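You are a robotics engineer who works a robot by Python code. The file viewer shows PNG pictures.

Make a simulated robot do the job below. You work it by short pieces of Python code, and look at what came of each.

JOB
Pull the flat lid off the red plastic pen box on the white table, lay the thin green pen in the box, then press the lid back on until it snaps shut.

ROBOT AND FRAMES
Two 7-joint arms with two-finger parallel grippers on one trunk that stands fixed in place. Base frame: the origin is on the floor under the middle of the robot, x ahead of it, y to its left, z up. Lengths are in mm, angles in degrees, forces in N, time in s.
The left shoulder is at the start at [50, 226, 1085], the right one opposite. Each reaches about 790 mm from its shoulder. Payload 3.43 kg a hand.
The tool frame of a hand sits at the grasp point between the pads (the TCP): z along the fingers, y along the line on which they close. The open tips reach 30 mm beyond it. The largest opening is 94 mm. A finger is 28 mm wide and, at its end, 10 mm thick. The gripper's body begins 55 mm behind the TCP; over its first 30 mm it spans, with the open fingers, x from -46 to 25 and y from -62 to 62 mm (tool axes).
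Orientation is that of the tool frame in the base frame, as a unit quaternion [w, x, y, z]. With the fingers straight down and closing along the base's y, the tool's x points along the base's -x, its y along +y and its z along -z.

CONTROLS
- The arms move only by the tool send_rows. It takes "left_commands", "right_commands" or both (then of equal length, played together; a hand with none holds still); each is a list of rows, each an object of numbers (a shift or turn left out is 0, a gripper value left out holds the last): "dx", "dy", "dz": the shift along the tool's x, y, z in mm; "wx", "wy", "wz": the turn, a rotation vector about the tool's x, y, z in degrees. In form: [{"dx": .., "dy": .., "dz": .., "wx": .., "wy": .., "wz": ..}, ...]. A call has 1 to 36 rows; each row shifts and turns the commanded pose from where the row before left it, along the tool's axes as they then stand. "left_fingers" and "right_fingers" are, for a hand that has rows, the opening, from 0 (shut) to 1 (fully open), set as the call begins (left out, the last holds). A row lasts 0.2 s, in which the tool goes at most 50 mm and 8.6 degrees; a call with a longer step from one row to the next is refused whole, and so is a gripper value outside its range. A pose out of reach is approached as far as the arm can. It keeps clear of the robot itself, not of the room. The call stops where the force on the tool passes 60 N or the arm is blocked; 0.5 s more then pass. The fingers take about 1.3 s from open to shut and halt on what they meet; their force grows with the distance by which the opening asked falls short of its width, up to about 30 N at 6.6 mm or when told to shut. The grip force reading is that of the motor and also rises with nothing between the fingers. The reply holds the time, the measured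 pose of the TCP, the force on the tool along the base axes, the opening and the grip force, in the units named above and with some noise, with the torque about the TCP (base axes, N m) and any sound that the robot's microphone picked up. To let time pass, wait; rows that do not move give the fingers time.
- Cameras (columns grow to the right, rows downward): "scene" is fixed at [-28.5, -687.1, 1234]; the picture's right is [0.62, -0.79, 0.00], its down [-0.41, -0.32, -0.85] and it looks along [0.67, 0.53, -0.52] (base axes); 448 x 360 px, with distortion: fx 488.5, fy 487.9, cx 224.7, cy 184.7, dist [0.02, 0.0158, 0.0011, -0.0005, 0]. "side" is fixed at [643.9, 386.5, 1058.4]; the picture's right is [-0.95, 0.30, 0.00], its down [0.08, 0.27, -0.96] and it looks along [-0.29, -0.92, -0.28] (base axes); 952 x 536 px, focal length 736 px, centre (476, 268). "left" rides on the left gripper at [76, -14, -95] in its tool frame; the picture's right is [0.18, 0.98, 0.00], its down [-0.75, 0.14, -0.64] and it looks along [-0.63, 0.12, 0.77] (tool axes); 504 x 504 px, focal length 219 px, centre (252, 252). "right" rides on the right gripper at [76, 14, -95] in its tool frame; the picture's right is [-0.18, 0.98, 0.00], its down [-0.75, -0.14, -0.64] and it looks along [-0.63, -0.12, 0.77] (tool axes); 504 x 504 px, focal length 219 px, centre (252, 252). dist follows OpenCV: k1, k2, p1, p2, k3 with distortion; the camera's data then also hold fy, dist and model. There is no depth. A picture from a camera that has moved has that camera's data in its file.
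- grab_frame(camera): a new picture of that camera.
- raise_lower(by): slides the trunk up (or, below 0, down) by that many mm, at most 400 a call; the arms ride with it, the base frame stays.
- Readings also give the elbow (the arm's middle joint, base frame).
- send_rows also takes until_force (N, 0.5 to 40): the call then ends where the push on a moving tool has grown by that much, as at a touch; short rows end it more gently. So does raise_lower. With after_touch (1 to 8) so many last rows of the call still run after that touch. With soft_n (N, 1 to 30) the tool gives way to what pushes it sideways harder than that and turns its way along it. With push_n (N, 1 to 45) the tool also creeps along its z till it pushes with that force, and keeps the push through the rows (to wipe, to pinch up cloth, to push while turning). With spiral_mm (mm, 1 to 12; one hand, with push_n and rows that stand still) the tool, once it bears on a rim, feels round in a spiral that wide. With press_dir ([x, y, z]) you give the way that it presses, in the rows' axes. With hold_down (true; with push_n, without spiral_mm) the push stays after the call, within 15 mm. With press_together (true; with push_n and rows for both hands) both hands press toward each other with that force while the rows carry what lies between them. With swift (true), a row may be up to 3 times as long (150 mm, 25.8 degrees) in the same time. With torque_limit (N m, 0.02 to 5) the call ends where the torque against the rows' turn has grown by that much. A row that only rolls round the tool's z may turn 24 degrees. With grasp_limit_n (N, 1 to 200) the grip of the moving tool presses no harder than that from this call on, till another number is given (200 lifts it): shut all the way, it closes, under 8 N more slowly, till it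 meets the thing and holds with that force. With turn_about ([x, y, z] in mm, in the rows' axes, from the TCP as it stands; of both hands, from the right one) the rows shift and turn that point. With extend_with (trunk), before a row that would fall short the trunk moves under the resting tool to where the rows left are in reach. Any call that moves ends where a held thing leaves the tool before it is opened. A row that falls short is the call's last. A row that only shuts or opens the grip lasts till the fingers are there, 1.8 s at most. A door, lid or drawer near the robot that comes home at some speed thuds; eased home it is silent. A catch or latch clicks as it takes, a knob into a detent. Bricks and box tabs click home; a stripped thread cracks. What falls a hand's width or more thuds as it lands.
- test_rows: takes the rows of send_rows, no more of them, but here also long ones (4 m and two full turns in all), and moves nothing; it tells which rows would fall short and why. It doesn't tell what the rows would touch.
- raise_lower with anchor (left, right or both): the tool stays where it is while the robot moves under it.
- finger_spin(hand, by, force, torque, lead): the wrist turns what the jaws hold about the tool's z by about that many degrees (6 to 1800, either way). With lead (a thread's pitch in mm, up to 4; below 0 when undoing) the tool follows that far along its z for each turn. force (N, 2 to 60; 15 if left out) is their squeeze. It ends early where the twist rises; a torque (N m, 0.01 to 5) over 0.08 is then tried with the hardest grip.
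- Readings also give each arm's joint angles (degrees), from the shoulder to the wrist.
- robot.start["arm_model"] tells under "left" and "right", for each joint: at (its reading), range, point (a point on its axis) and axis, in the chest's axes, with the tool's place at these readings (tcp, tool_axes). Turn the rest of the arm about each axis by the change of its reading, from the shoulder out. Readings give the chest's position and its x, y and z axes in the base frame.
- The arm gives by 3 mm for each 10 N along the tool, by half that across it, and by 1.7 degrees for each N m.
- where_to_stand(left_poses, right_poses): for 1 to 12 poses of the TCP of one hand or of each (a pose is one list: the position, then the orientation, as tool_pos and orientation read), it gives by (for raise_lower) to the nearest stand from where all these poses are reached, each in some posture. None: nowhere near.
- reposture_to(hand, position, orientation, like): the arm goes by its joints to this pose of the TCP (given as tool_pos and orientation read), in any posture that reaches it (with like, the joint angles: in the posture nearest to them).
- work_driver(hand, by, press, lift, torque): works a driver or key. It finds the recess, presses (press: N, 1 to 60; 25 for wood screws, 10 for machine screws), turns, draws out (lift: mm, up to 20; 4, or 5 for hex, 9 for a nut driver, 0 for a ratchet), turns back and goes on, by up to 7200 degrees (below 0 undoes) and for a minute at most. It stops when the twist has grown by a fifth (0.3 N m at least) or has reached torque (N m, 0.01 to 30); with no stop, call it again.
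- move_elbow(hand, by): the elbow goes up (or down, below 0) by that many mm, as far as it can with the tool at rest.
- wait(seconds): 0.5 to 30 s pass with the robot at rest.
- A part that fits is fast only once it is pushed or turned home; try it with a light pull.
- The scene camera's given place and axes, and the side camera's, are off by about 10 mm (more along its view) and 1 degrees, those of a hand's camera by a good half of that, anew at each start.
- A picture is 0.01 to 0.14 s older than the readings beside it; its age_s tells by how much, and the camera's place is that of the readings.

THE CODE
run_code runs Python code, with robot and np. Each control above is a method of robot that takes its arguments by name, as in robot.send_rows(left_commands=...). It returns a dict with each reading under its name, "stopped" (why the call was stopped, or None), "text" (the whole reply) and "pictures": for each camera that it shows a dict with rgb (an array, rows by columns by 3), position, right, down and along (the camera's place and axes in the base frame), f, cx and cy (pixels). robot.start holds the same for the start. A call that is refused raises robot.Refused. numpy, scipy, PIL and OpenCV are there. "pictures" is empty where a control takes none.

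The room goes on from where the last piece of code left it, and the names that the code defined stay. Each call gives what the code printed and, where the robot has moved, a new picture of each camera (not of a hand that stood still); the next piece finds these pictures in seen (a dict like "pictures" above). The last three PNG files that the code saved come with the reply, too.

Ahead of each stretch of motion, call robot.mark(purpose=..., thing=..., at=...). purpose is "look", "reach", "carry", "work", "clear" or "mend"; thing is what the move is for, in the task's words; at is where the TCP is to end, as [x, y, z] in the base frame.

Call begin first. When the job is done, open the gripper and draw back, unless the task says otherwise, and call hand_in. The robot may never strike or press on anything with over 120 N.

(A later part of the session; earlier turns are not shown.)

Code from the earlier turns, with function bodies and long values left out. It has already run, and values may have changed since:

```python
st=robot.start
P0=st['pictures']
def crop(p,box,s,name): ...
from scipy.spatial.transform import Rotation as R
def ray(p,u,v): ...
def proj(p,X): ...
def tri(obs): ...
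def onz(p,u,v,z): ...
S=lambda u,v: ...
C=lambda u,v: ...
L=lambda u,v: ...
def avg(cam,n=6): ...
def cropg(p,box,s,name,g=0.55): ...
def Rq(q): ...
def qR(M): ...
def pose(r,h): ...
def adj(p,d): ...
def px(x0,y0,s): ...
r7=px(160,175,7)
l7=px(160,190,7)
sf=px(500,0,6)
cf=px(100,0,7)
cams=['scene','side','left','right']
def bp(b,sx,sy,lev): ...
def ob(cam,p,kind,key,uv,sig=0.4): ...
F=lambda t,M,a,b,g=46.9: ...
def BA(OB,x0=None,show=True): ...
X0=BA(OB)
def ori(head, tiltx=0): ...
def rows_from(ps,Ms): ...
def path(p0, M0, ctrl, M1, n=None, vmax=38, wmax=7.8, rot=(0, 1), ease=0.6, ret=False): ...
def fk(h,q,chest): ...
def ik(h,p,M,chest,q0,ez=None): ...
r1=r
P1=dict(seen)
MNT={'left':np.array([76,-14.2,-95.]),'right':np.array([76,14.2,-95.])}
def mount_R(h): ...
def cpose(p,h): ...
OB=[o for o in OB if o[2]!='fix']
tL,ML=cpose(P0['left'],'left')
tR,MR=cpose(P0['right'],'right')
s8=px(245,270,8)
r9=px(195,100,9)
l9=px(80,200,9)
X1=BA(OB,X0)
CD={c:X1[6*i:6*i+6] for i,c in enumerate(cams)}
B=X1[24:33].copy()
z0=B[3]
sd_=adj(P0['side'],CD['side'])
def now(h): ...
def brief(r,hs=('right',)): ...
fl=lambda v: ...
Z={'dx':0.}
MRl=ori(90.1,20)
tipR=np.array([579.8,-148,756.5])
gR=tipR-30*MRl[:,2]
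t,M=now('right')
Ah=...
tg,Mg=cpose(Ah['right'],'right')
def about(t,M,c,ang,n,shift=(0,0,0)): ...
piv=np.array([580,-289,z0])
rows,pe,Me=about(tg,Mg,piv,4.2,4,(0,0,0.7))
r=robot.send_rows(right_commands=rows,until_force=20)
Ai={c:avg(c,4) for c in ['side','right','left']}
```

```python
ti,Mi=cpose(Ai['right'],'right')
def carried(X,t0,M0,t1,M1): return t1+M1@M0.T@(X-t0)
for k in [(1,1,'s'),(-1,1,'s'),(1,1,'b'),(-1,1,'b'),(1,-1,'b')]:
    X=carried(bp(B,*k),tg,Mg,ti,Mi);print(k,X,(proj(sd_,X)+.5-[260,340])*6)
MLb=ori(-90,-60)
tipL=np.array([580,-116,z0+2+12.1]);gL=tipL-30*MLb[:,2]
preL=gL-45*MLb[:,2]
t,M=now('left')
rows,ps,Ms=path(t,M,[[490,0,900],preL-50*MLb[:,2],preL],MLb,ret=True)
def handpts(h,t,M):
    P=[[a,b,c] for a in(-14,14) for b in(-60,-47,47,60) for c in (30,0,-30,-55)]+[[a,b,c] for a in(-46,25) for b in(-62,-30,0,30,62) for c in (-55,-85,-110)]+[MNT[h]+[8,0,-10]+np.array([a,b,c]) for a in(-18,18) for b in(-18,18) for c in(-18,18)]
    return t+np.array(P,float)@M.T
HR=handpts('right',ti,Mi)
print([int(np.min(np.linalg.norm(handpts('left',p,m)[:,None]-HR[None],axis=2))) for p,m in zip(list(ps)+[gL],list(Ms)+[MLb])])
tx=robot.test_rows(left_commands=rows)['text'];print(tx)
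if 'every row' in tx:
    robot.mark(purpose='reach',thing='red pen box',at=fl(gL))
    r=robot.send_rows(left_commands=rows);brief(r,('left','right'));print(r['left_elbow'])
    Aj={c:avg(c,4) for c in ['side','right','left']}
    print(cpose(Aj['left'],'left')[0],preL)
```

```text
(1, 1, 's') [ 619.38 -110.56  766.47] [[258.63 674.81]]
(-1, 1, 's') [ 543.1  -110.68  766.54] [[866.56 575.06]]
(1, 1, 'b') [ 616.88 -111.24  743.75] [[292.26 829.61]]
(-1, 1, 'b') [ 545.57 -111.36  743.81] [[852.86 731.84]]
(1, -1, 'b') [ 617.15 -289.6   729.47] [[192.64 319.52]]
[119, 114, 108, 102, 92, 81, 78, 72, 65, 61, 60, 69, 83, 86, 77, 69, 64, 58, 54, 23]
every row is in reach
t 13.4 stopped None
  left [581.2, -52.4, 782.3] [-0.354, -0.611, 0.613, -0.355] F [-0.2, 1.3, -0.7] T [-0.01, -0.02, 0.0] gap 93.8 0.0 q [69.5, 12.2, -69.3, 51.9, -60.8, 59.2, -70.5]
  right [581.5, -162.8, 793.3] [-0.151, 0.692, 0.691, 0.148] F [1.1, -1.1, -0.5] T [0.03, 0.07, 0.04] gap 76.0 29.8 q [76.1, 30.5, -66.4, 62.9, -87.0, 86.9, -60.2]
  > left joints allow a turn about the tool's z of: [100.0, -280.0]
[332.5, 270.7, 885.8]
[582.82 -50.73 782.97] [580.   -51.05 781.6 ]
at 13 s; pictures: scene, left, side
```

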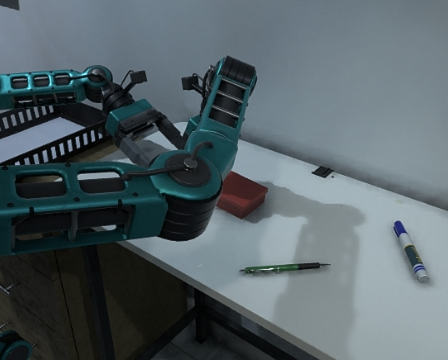

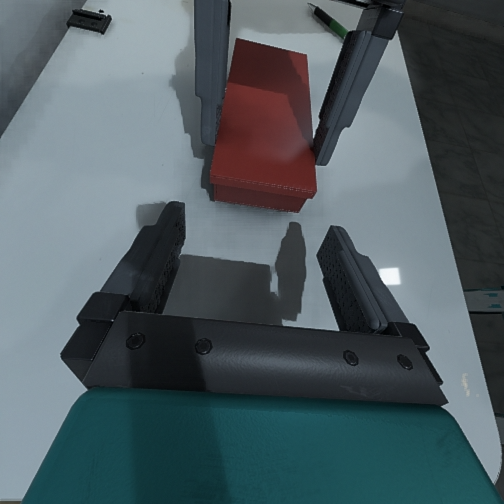

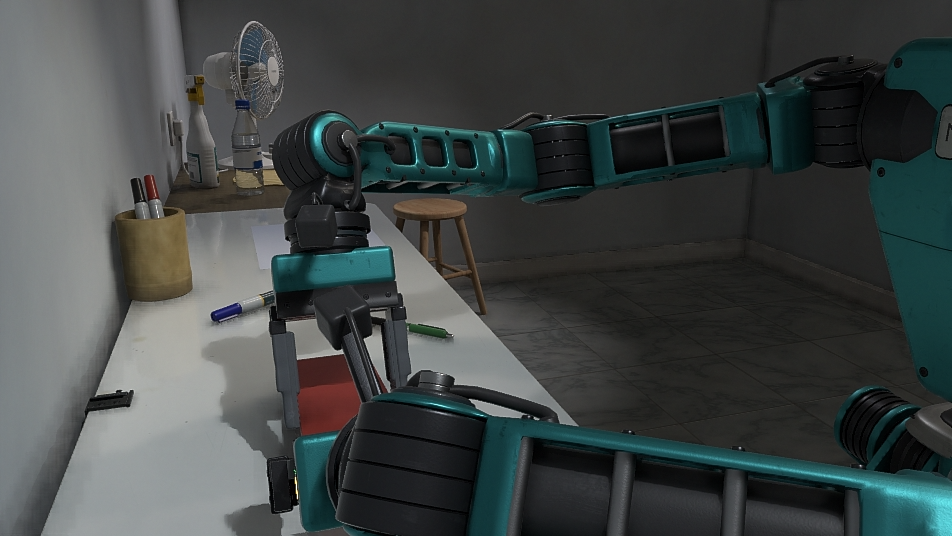

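```python
cropg(Aj['left'],(195,130,345,225),9,'a.png',.7)
cropg(Aj['right'],(100,20,400,230),4,'b.png',.8)
tj,Mj=cpose(Aj['right'],'right');tl,Ml=cpose(Aj['left'],'left');print(tj,ti)
lj=adj(Aj['left'],CD['left']);rj=adj(Aj['right'],CD['right'])
for k in [(1,1,'t'),(-1,1,'t'),(1,1,'s'),(-1,1,'s'),(1,1,'b'),(-1,1,'b')]:
    X=carried(bp(B,*k),tg,Mg,tj,Mj);print(k,X,(proj(lj,X)+.5-[195,130])*9)
for k in [(1,-1,'t'),(-1,-1,'t')]:
    X=carried(bp(B,*k),tg,Mg,tj,Mj);print(k,X,(proj(lj,X)+.5-[220,25])*9)
cropg(Aj['left'],(220,25,320,75),9,'c.png',.7)
print((proj(rj,[F(tl,Ml,a,c) for a in(1,-1) for c in (1,-1)])+.5-[100,20])*4)
```

```text
[ 581.08 -162.52  795.09] [ 581.14 -163.33  795.2 ]
(1, 1, 't') [ 619.29 -110.51  775.26] [[129.14 400.88]]
(-1, 1, 't') [ 543.01 -110.69  775.32] [[1093.96  558.07]]
(1, 1, 's') [ 619.28 -109.81  766.2 ] [[132.01 482.97]]
(-1, 1, 's') [ 543.   -110.    766.26] [[1048.7  628.1]]
(1, 1, 'b') [ 616.78 -110.57  743.48] [[169.7  635.84]]
(-1, 1, 'b') [ 545.47 -110.74  743.53] [[927.64 749.53]]
(1, -1, 't') [ 619.73 -293.86  761.17] [[144.92 109.44]]
(-1, -1, 't') [ 543.45 -294.05  761.23] [[788.09 261.22]]
[[220.19 389.85]
 [906.32 225.34]
 [271.37 340.06]
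 [859.54 195.57]]
at 13 s; pictures: a.png, b.png, c.png
```

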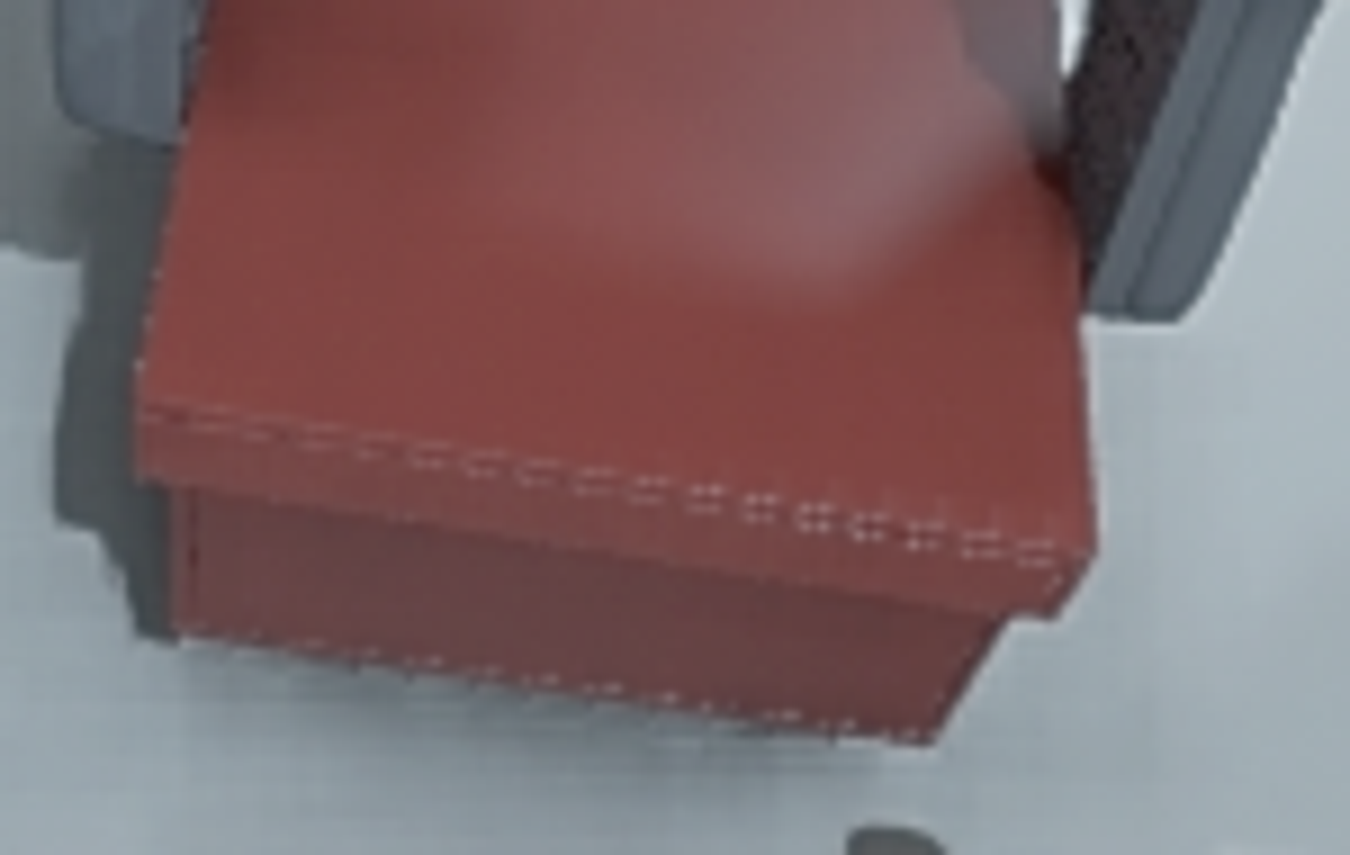

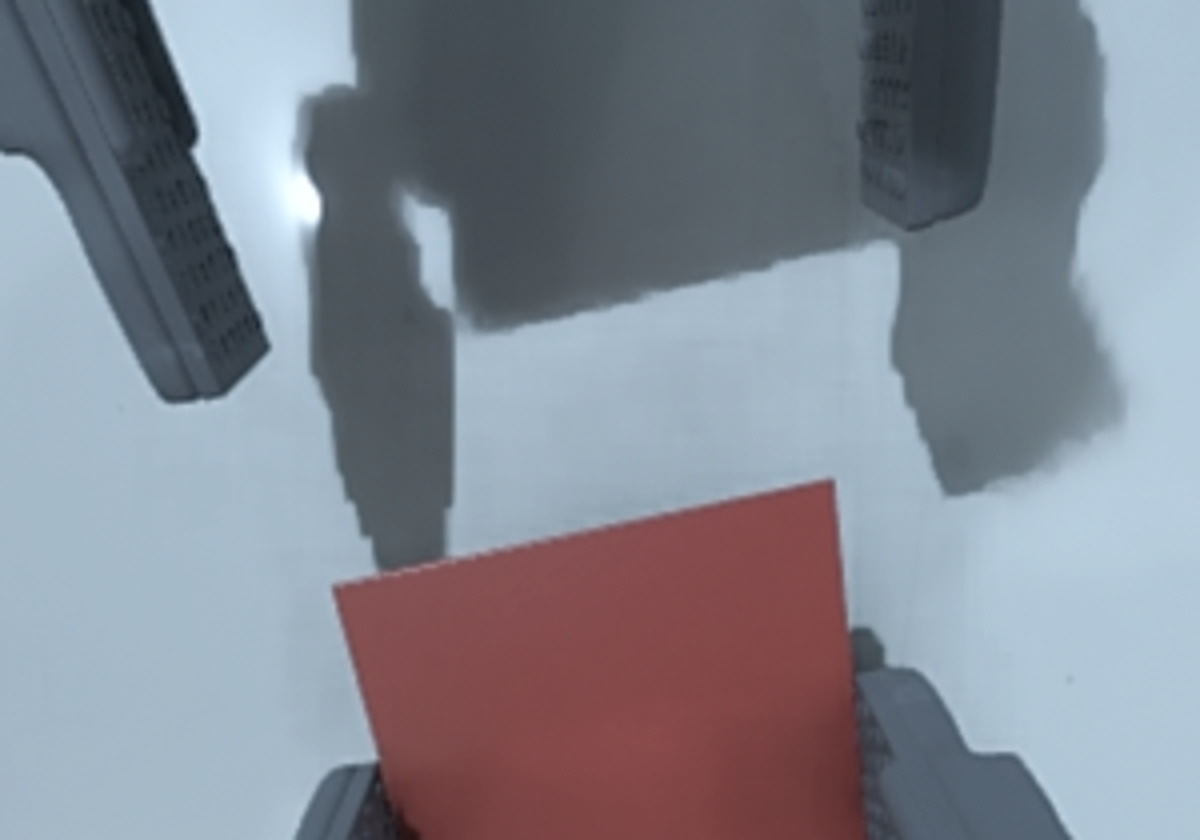

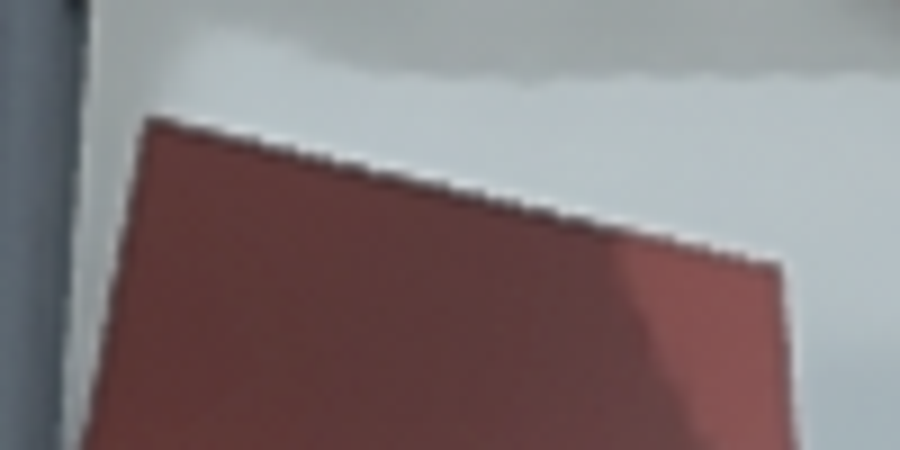

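```python
tipL=np.array([580.7,-115.3,z0+1.8+12.1]);gL=tipL-30*MLb[:,2]
robot.mark(purpose='reach',thing='red pen box',at=fl(gL))
r=robot.send_rows(left_commands=path(tl,Ml,[gL],MLb,n=6),until_force=6);brief(r,('left','right'))
t,M=now('left');print(t,gL)
uc=t+M@np.array([14,0,30]);edge=uc[2]+(-109.9-uc[1])*np.tan(np.radians(30));print('upper corner',uc,'edge z at lid end',edge)
if edge<765.2 and np.linalg.norm(r['left_ft_force'])<4:
    r=robot.send_rows(left_commands=[Z],left_fingers=0.0);brief(r,('left','right'))
Ak={c:avg(c,4) for c in ['right','left']}
cropg(Ak['left'],(160,130,370,280),6,'a.png',.7)
```

```text
t 15.7 stopped None
  left [580.2, -90.2, 757.5] [0.352, 0.614, -0.613, 0.352] F [0.2, 0.2, -0.1] T [0.02, 0.01, 0.0] gap 93.8 0.1 q [68.3, 5.6, -70.2, 45.8, -61.9, 56.6, -72.0]
  right [581.5, -162.8, 793.4] [-0.151, 0.692, 0.691, 0.148] F [0.2, -0.1, 0.2] T [0.04, 0.04, 0.0] gap 76.0 29.7 q [76.1, 30.5, -66.4, 62.9, -87.0, 86.9, -60.2]
  > left joints allow a turn about the tool's z of: [100.0, -260.0]
[578.71 -90.49 758.31] [580.7  -89.32 758.9 ]
upper corner [ 578.78 -123.46  755.37] edge z at lid end 763.1981402314242
t 17.0 stopped None
  left [580.5, -90.2, 757.5] [0.352, 0.614, -0.613, 0.352] F [-0.4, -0.6, -0.2] T [-0.03, 0.0, 0.0] gap 71.0 30.0 q [68.3, 5.6, -70.2, 45.7, -61.9, 56.6, -72.1]
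  right [581.5, -162.7, 793.3] [-0.151, 0.692, 0.691, 0.147] F [-0.6, 0.1, 0.2] T [0.0, -0.02, 0.01] gap 76.0 30.0 q [76.1, 30.5, -66.4, 62.9, -87.0, 86.9, -60.2]
  > left_mean force: [0.15, 0.07, 0.04]
  > right_mean force: [-0.13, 0.24, -0.69]
  > left joints allow a turn about the tool's z of: [100.0, -260.0]
at 17 s; pictures: scene, left, side, a.png
```

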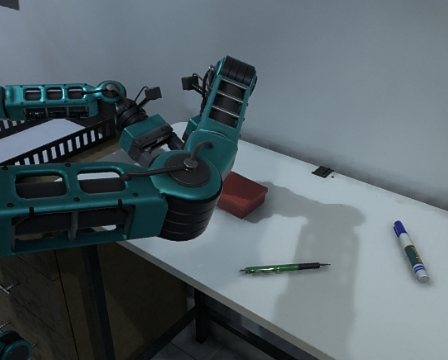

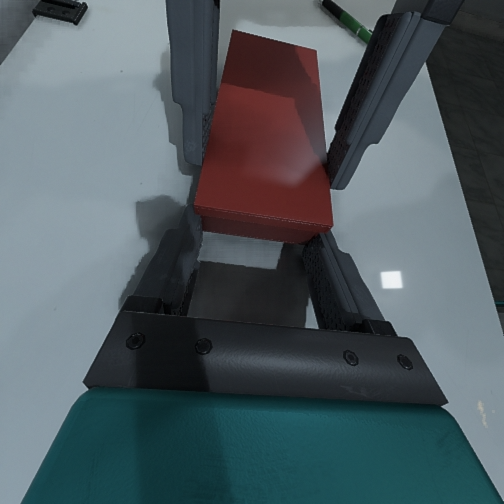

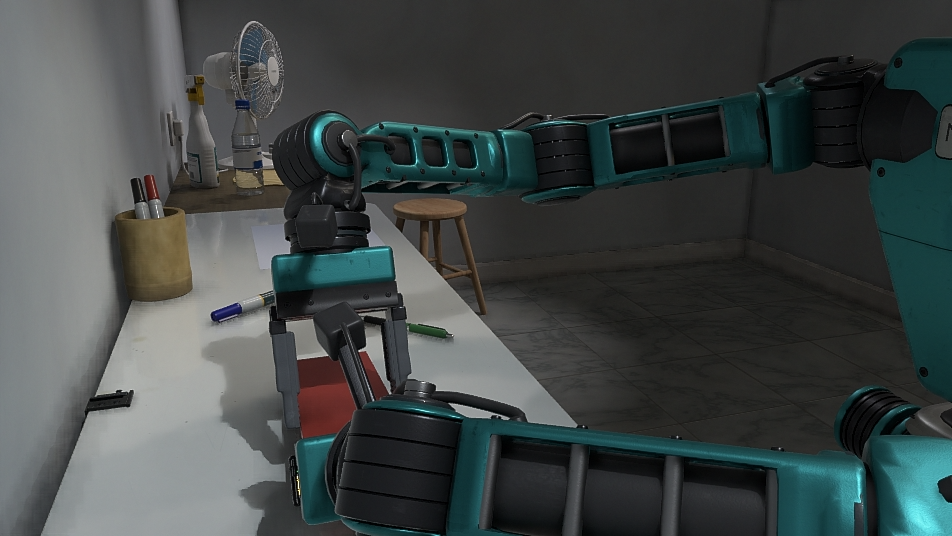

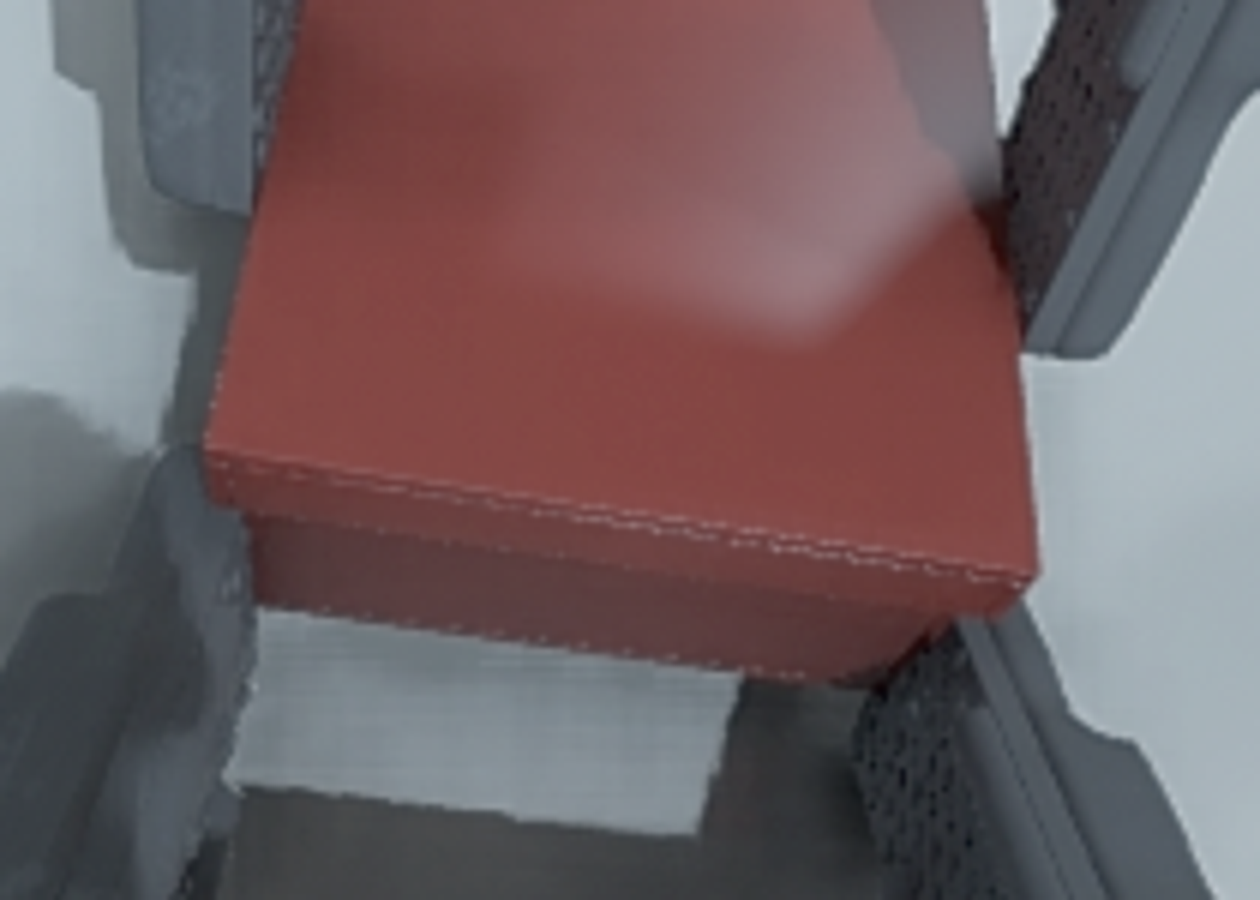

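```python
t,M=now('right');nrm=R.from_euler('x',4.3,degrees=True).apply([0,0,1.])
robot.mark(purpose='work',thing='lid of the red pen box',at=fl(t+22*nrm))
r=robot.send_rows(right_commands=path(t,M,[t+22*nrm],M,n=8,ease=0),until_force=28);brief(r,('left','right'))
Al={c:avg(c,4) for c in ['right','left','scene']}
cropg(Al['left'],(150,0,390,280),4,'a.png',.7)
cropg(Al['scene'],(195,150,295,240),8,'b.png',.7)
```

```text
t 19.0 stopped None
  left [579.8, -89.9, 757.6] [0.352, 0.614, -0.613, 0.352] F [-0.4, -0.5, -0.1] T [0.04, -0.01, -0.01] gap 71.0 29.9 q [68.3, 5.8, -70.3, 46.2, -62.0, 56.4, -71.8]
  right [579.4, -165.4, 817.6] [-0.151, 0.692, 0.691, 0.148] F [1.0, -0.4, 0.8] T [0.0, -0.01, 0.01] gap 76.0 30.4 q [78.3, 30.8, -65.8, 63.3, -86.2, 89.1, -59.3]
  > right joints allow a turn about the tool's z of: [230.0, -110.0]
  > heard: pop
at 19 s; pictures: scene, right, side, a.png, b.png
```

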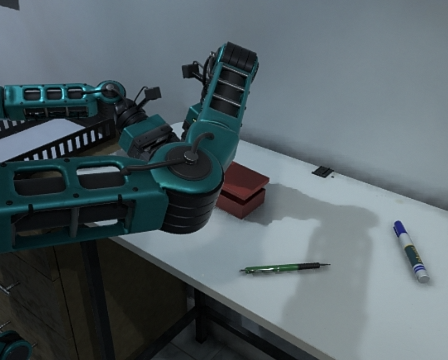

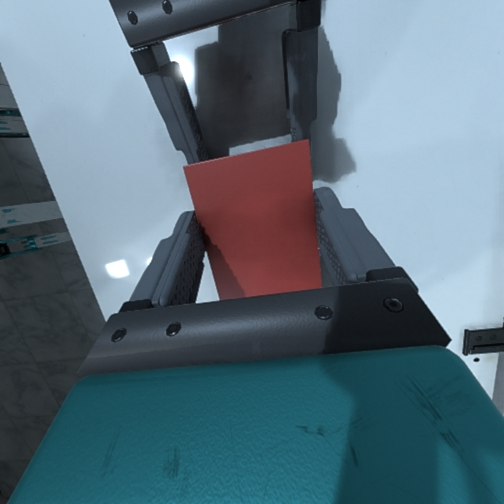

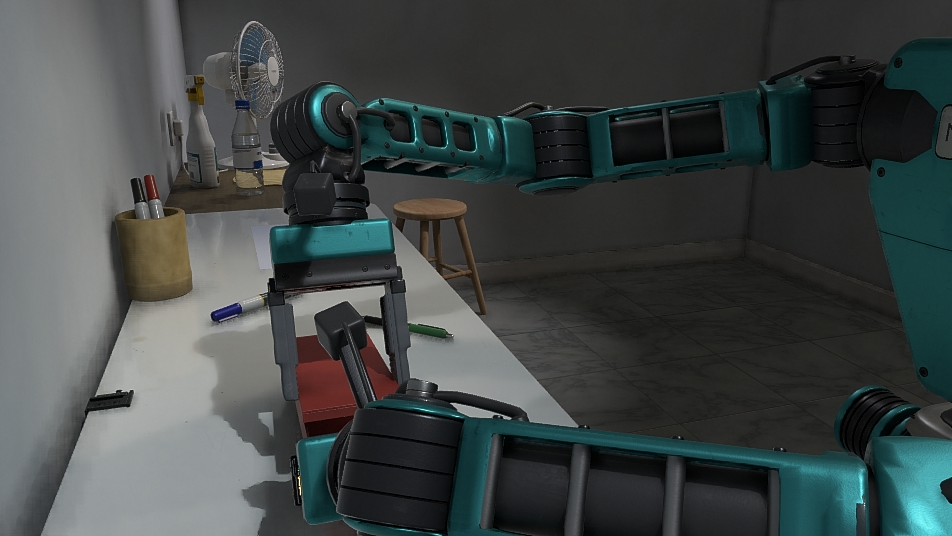

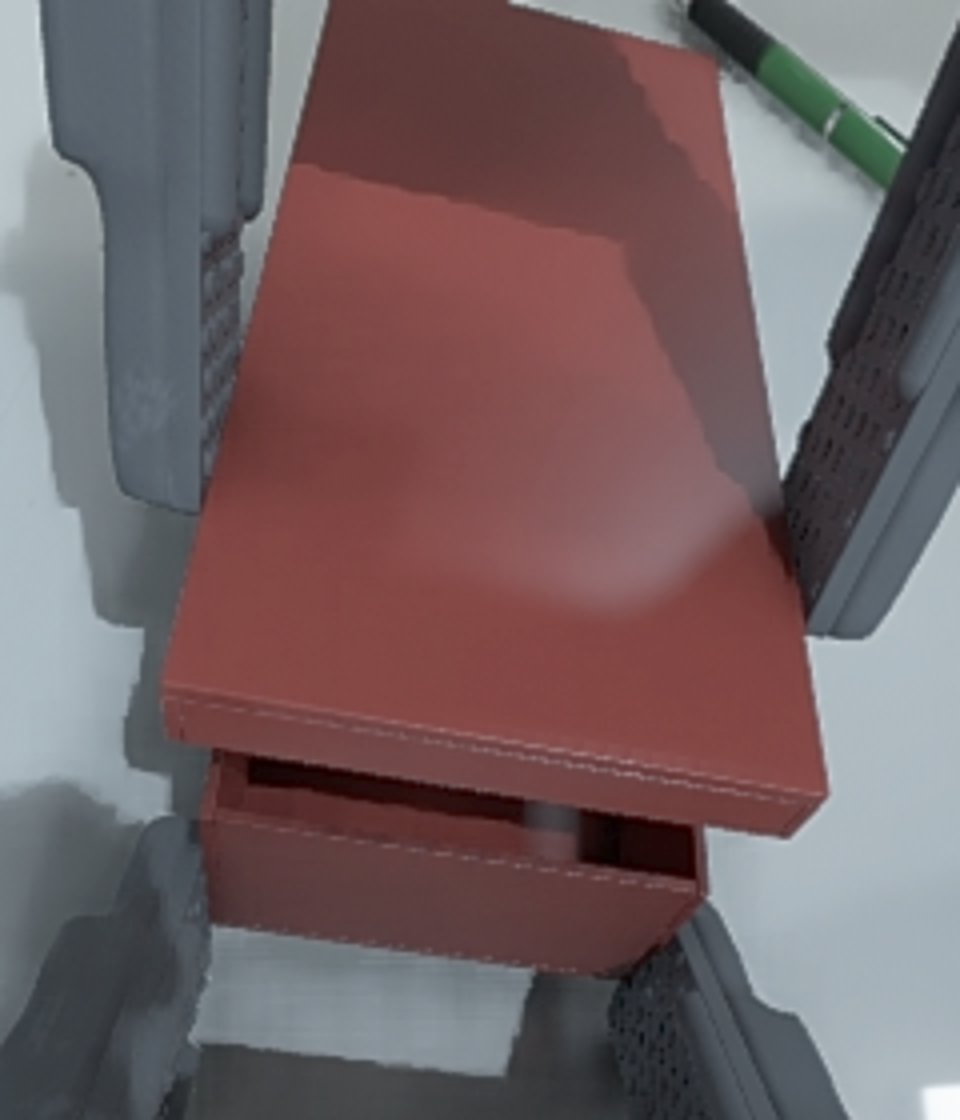

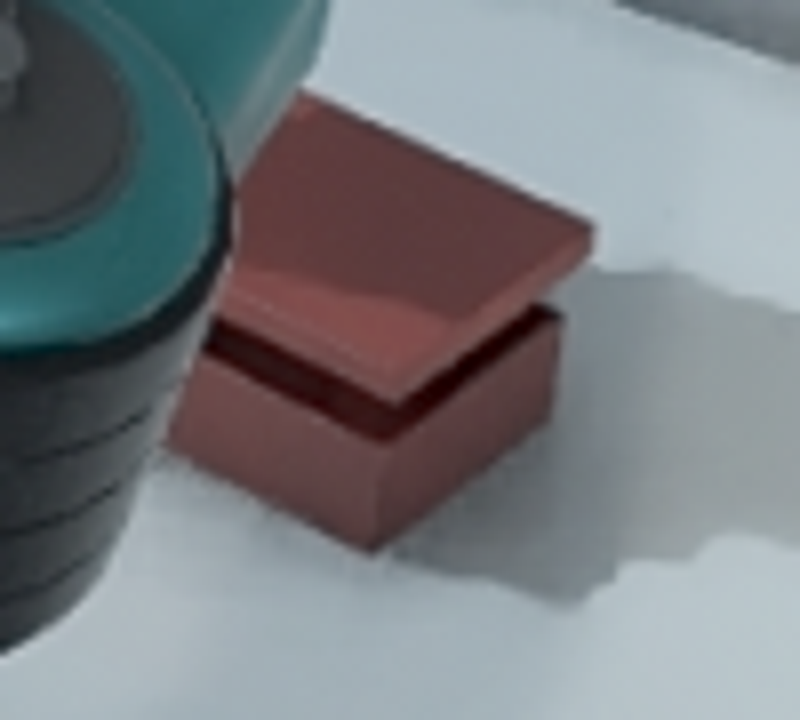

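```python
t,M=now('left');endL=np.array([485,-5,830.])
robot.mark(purpose='clear',thing='red pen box',at=fl(endL))
r=robot.send_rows(left_commands=[Z]*3+path(t,M,[t+[0,45,18],t+[-20,80,55],endL],M,vmax=28),left_fingers=1.0);brief(r,('left',))
t,M=now('right')
dn=np.array([468,tg[1]-3,tg[2]-22.6])   # lid's skirt on the table
rows,ps,Ms=path(t,M,[t+[-40,0,12],[462,dn[1],t[2]+15],dn+[0,0,45],dn+[0,0,5]],Mg,vmax=24,ret=True)
print(np.array([carried(bp(B,1,-1,'s'),tg,Mg,p,m) for p,m in zip(ps,Ms)]))
tx=robot.test_rows(right_commands=rows)['text'];print(tx)
```

```text
t 22.0 stopped None
  left [485.3, -5.0, 829.8] [0.351, 0.615, -0.612, 0.353] F [0.3, 0.2, 0.0] T [0.02, 0.0, 0.0] gap 94.2 0.0 q [68.6, 34.8, -71.1, 92.1, -66.0, 50.8, -49.4]
  > left joints allow a turn about the tool's z of: [120.0, -290.0]
[[ 618.11 -293.94  776.18]
 [ 608.8  -294.11  779.25]
 [ 594.22 -294.24  782.99]
 [ 575.23 -294.28  786.31]
 [ 553.36 -294.21  787.81]
 [ 530.94 -294.03  785.22]
 [ 513.23 -293.87  774.43]
 [ 507.12 -293.97  757.82]
 [ 506.54 -294.18  743.98]
 [ 506.59 -294.34  735.  ]]
every row is in reach
at 22 s; pictures: scene, left, side
```

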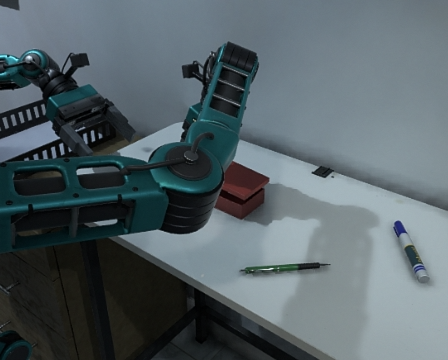

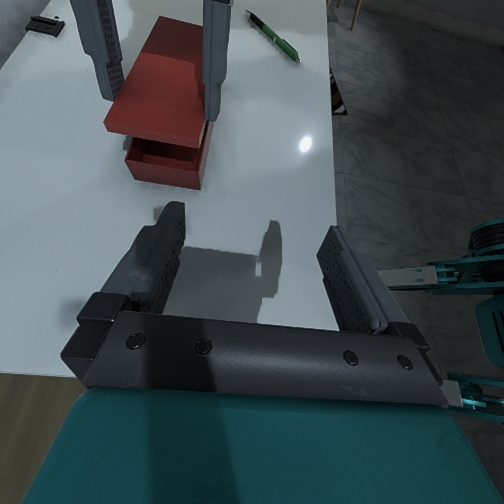

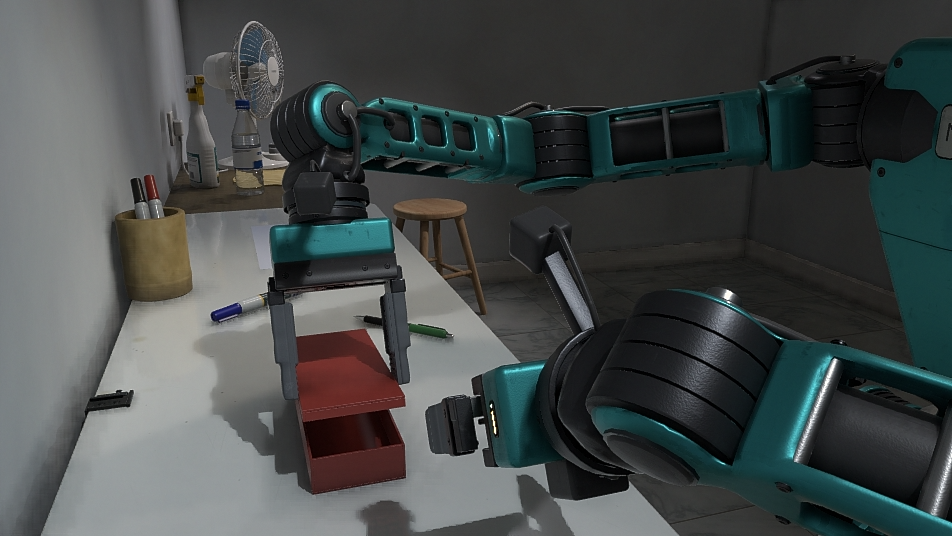

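```python
robot.mark(purpose='carry',thing='lid of the red pen box',at=fl(dn))
r=robot.send_rows(right_commands=rows);brief(r)
t,M=now('right');print(t)
r=robot.send_rows(right_commands=path(t,M,[[t[0],t[1],dn[2]-0.8]],M,n=3,ease=0),until_force=2.5);brief(r)
print(now('right')[0],dn)
Am={c:avg(c,6) for c in ['right','left','side','scene']}
cropg(Am['left'],(110,0,340,215),5,'a.png',.7)
cropg(Am['side'],(270,300,550,510),5,'b.png',.7)
```

```text
t 24.2 stopped None
  right [468.5, -163.0, 766.4] [-0.124, 0.697, 0.696, 0.123] F [0.4, 0.4, -0.8] T [-0.01, 0.0, 0.01] gap 76.0 30.5 q [68.1, 46.3, -67.9, 98.4, -90.8, 82.8, -41.7]
  > right joints allow a turn about the tool's z of: [210.0, -130.0]
[ 468.69 -161.7   765.61]
t 25.0 stopped None
  right [469.4, -163.1, 763.4] [-0.123, 0.697, 0.696, 0.123] F [0.6, -1.1, 2.0] T [-0.04, 0.03, -0.03] gap 76.0 29.9 q [67.8, 46.3, -68.0, 98.4, -91.0, 82.5, -41.8]
  > right joints allow a turn about the tool's z of: [210.0, -130.0]
[ 469.3  -162.94  762.35] [ 468.   -160.76  762.81]
at 25 s; pictures: scene, right, side, a.png, b.png
```

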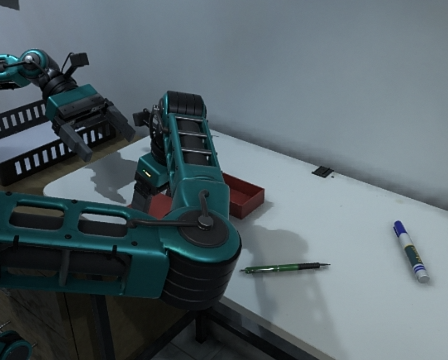

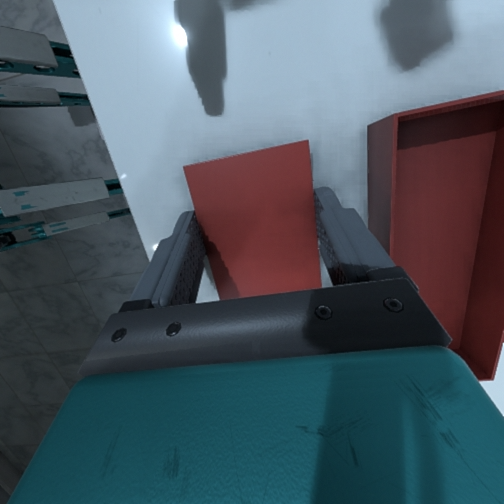

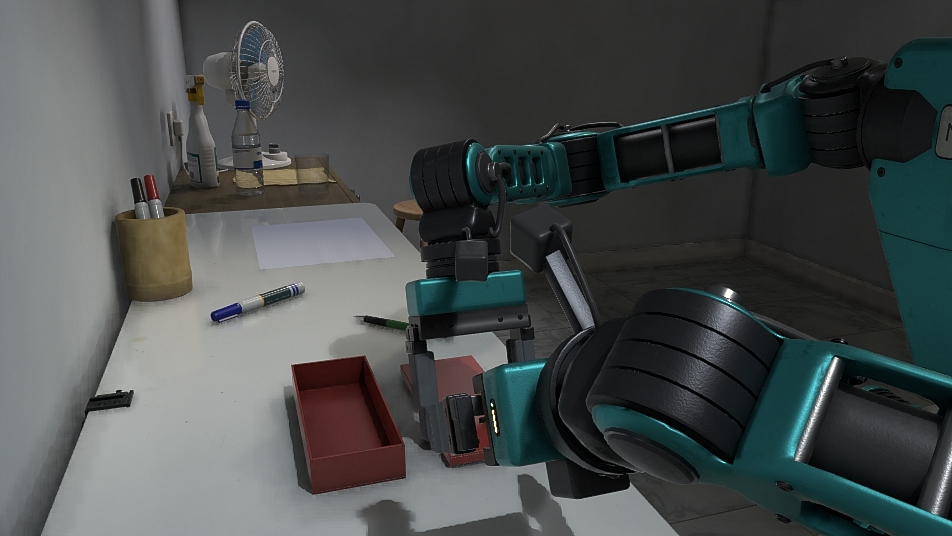

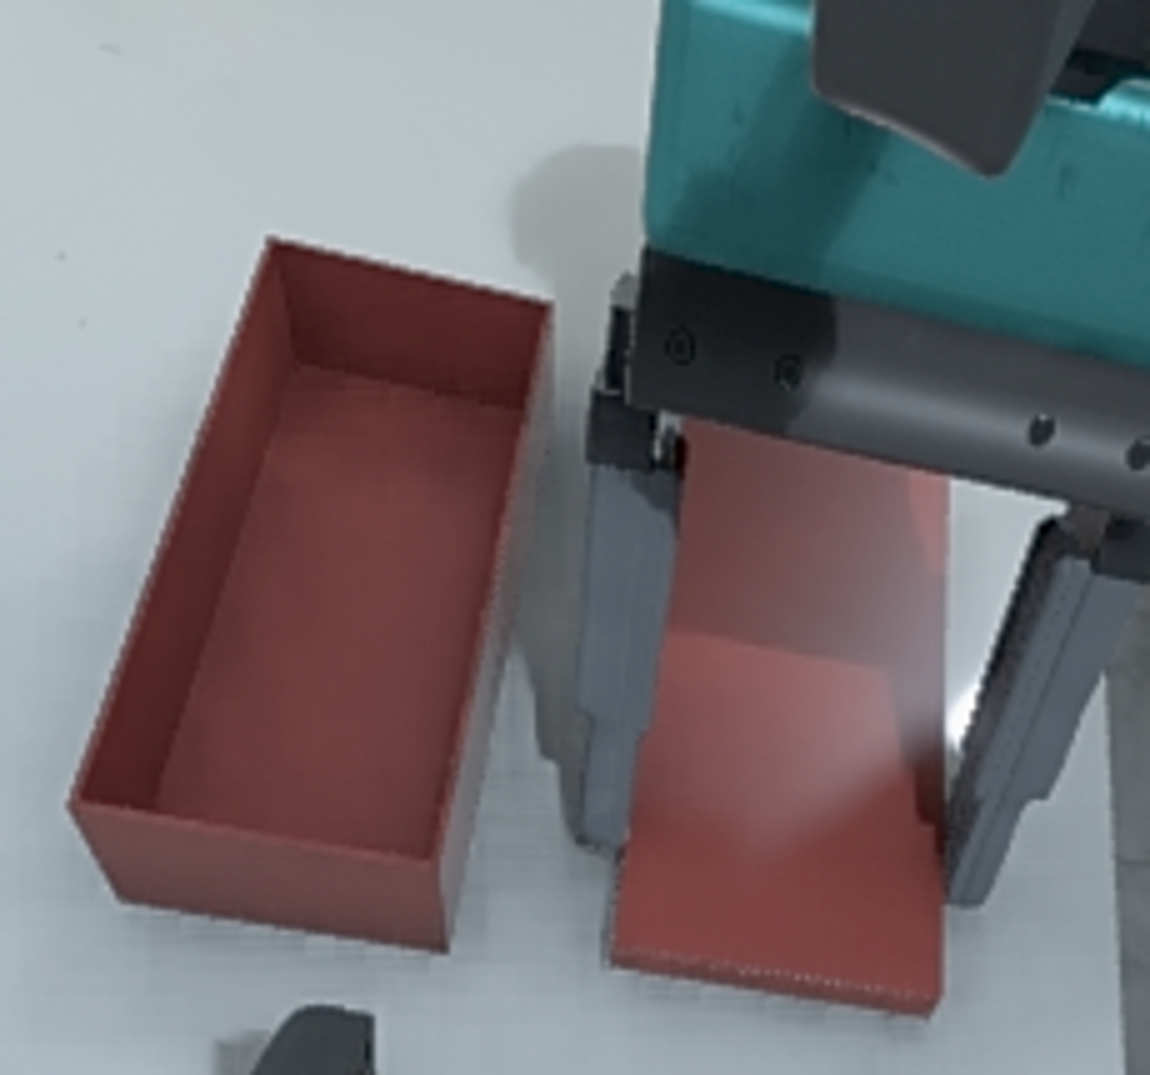

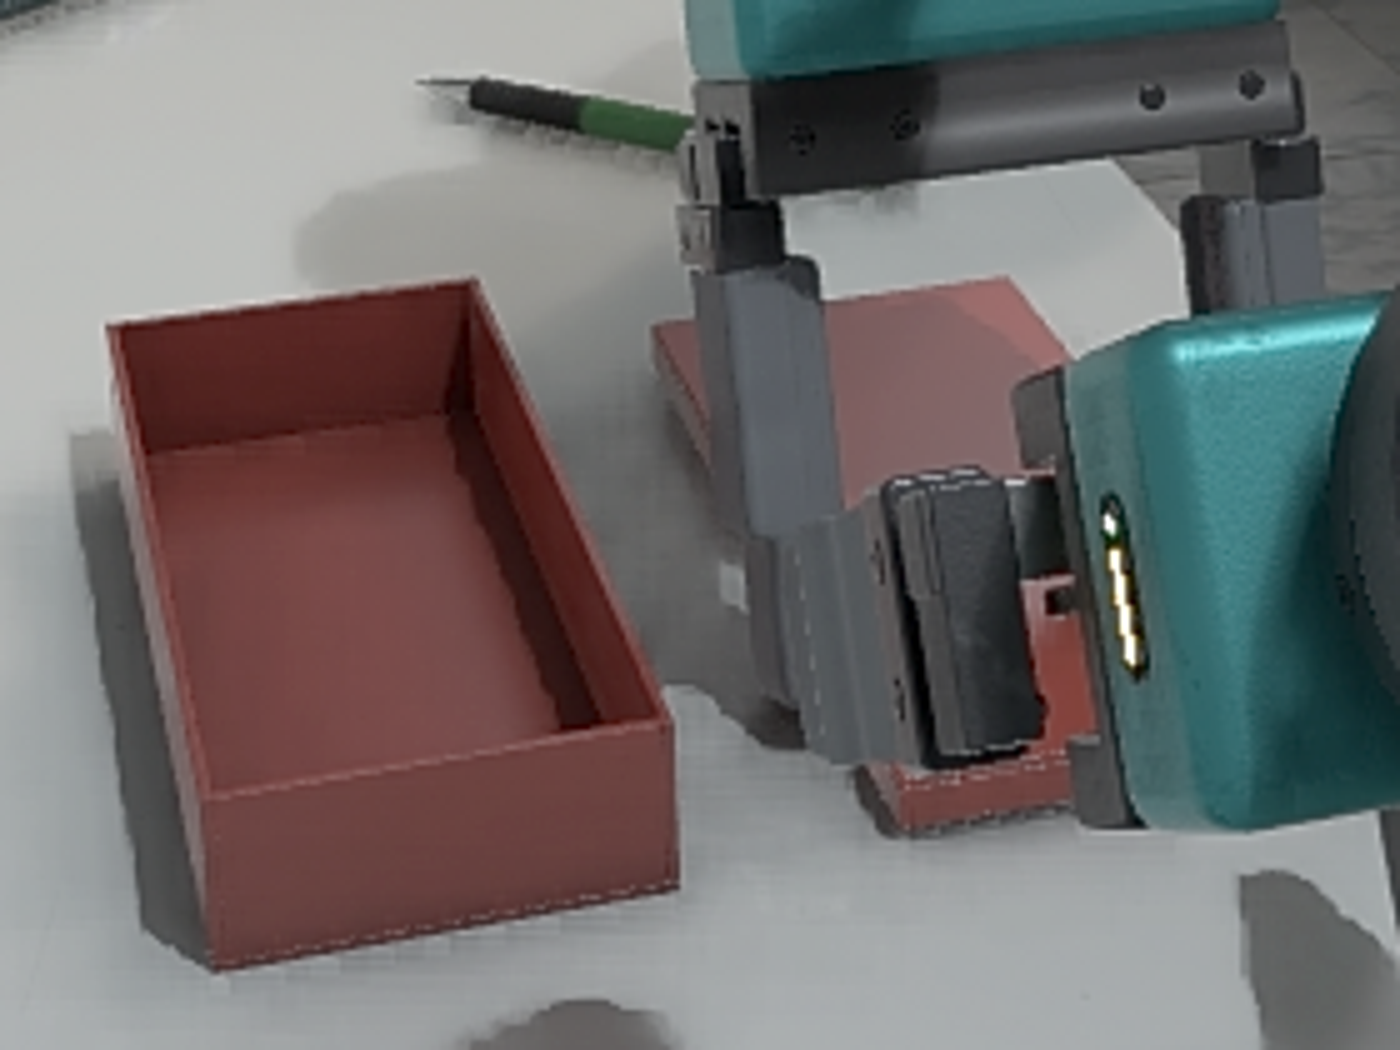

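```python
t,M=now('right');tdn,Mdn=t,M
up=t+[0,-14,36]
robot.mark(purpose='clear',thing='lid of the red pen box',at=fl(up))
r=robot.send_rows(right_commands=[Z]*3+path(t,M,[t+[0,-2,20],up],M,n=3),right_fingers=0.96);brief(r)
Mp=ori(134.6);gP=np.array([482.2,-421.3,z0+31.3])
t,M=now('right')
rows=path(t,M,[t+[0,-60,35],gP+[0,20,85],gP+[0,0,35]],Mp,vmax=40)
tx=robot.test_rows(right_commands=rows)['text'];print(tx)
if 'every row' in tx:
    robot.mark(purpose='reach',thing='thin green pen',at=fl(gP))
    r=robot.send_rows(right_commands=rows,right_fingers=0.38);brief(r)
    An={c:avg(c,6) for c in ['right','left','side']}
    rn=adj(An['right'],CD['right'])
    print((proj(rn,X1[33:].reshape(3,3))+.5-[190,110])*6)
    cropg(An['right'],(190,110,320,300),6,'a.png',.8)
```

```text
t 27.0 stopped None
  right [468.1, -176.8, 797.4] [-0.123, 0.697, 0.696, 0.123] F [-0.3, -0.3, 0.0] T [0.03, 0.01, 0.01] gap 90.1 0.0 q [70.8, 48.1, -65.8, 99.2, -87.8, 86.4, -41.8]
  > right joints allow a turn about the tool's z of: [210.0, -130.0]
every row is in reach
t 29.2 stopped None
  right [482.5, -423.1, 795.8] [-0.002, 0.386, 0.923, -0.003] F [0.7, 0.0, -0.2] T [0.01, 0.03, 0.04] gap 35.2 0.0 q [74.2, 63.6, -67.5, 82.4, -98.0, 97.5, -117.8]
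  > right joints allow a turn about the tool's z of: [290.0, -50.0]
[[ 479.55  900.89]
 [ 270.21 -209.7 ]
 [ 397.78  416.14]]
at 30 s; pictures: scene, right, side, a.png
```

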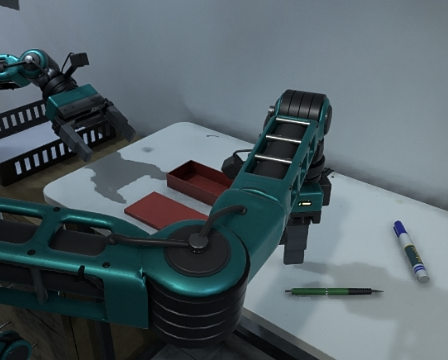

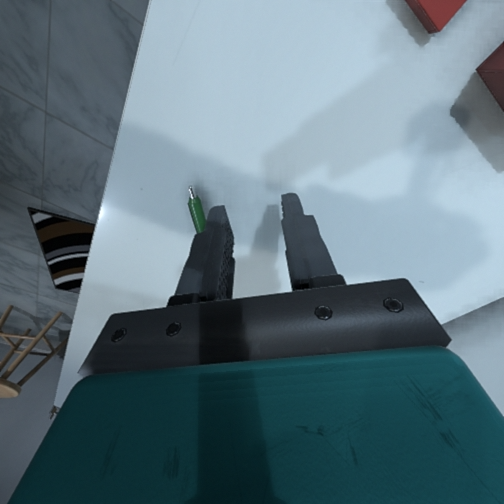

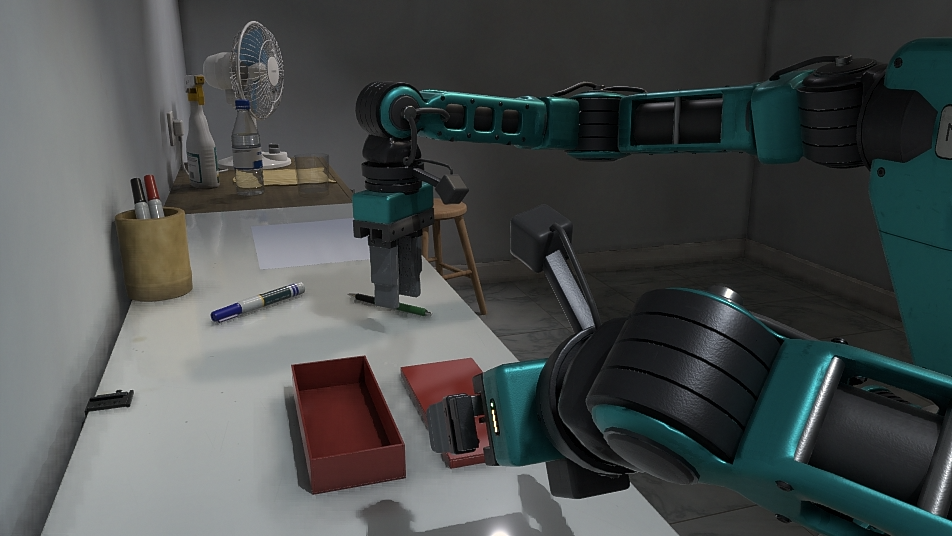

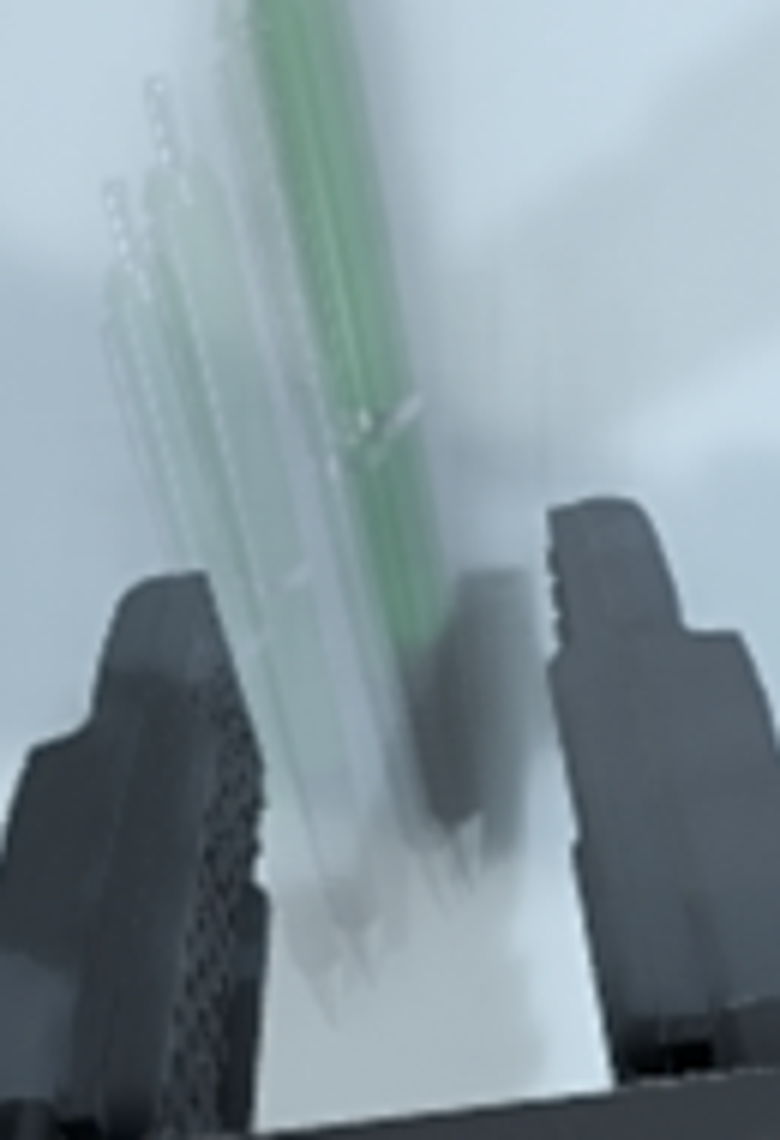

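```python
import time
f1=robot.grab_frame(camera='scene')['pictures']['scene'];time.sleep(1.5)
f2=robot.grab_frame(camera='scene')['pictures']['scene']
def gc(p):
    a=p['rgb'][270:330,250:440].astype(float);m=(a[...,1]>a[...,0]+12)&(a[...,1]>a[...,2]+8);v,u=np.nonzero(m);return u.mean()+250,v.mean()+270,m.sum()
print(gc(seen['scene']),gc(f1),gc(f2))
An={c:avg(c,4) for c in ['right','left','side','scene']}
cropg(An['scene'],(270,260,400,320),10,'a.png',.8)
cropg(An['side'],(335,275,445,335),10,'b.png',.8)
cropg(An['right'],(165,170,245,260),10,'c.png',.8)
```

```text
(np.float64(320.1443298969072), np.float64(290.97680412371136), np.int64(388)) (np.float64(320.14948453608247), np.float64(290.9896907216495), np.int64(388)) (np.float64(320.319587628866), np.float64(290.99226804123714), np.int64(388))
at 30 s; pictures: a.png, b.png, c.png
```

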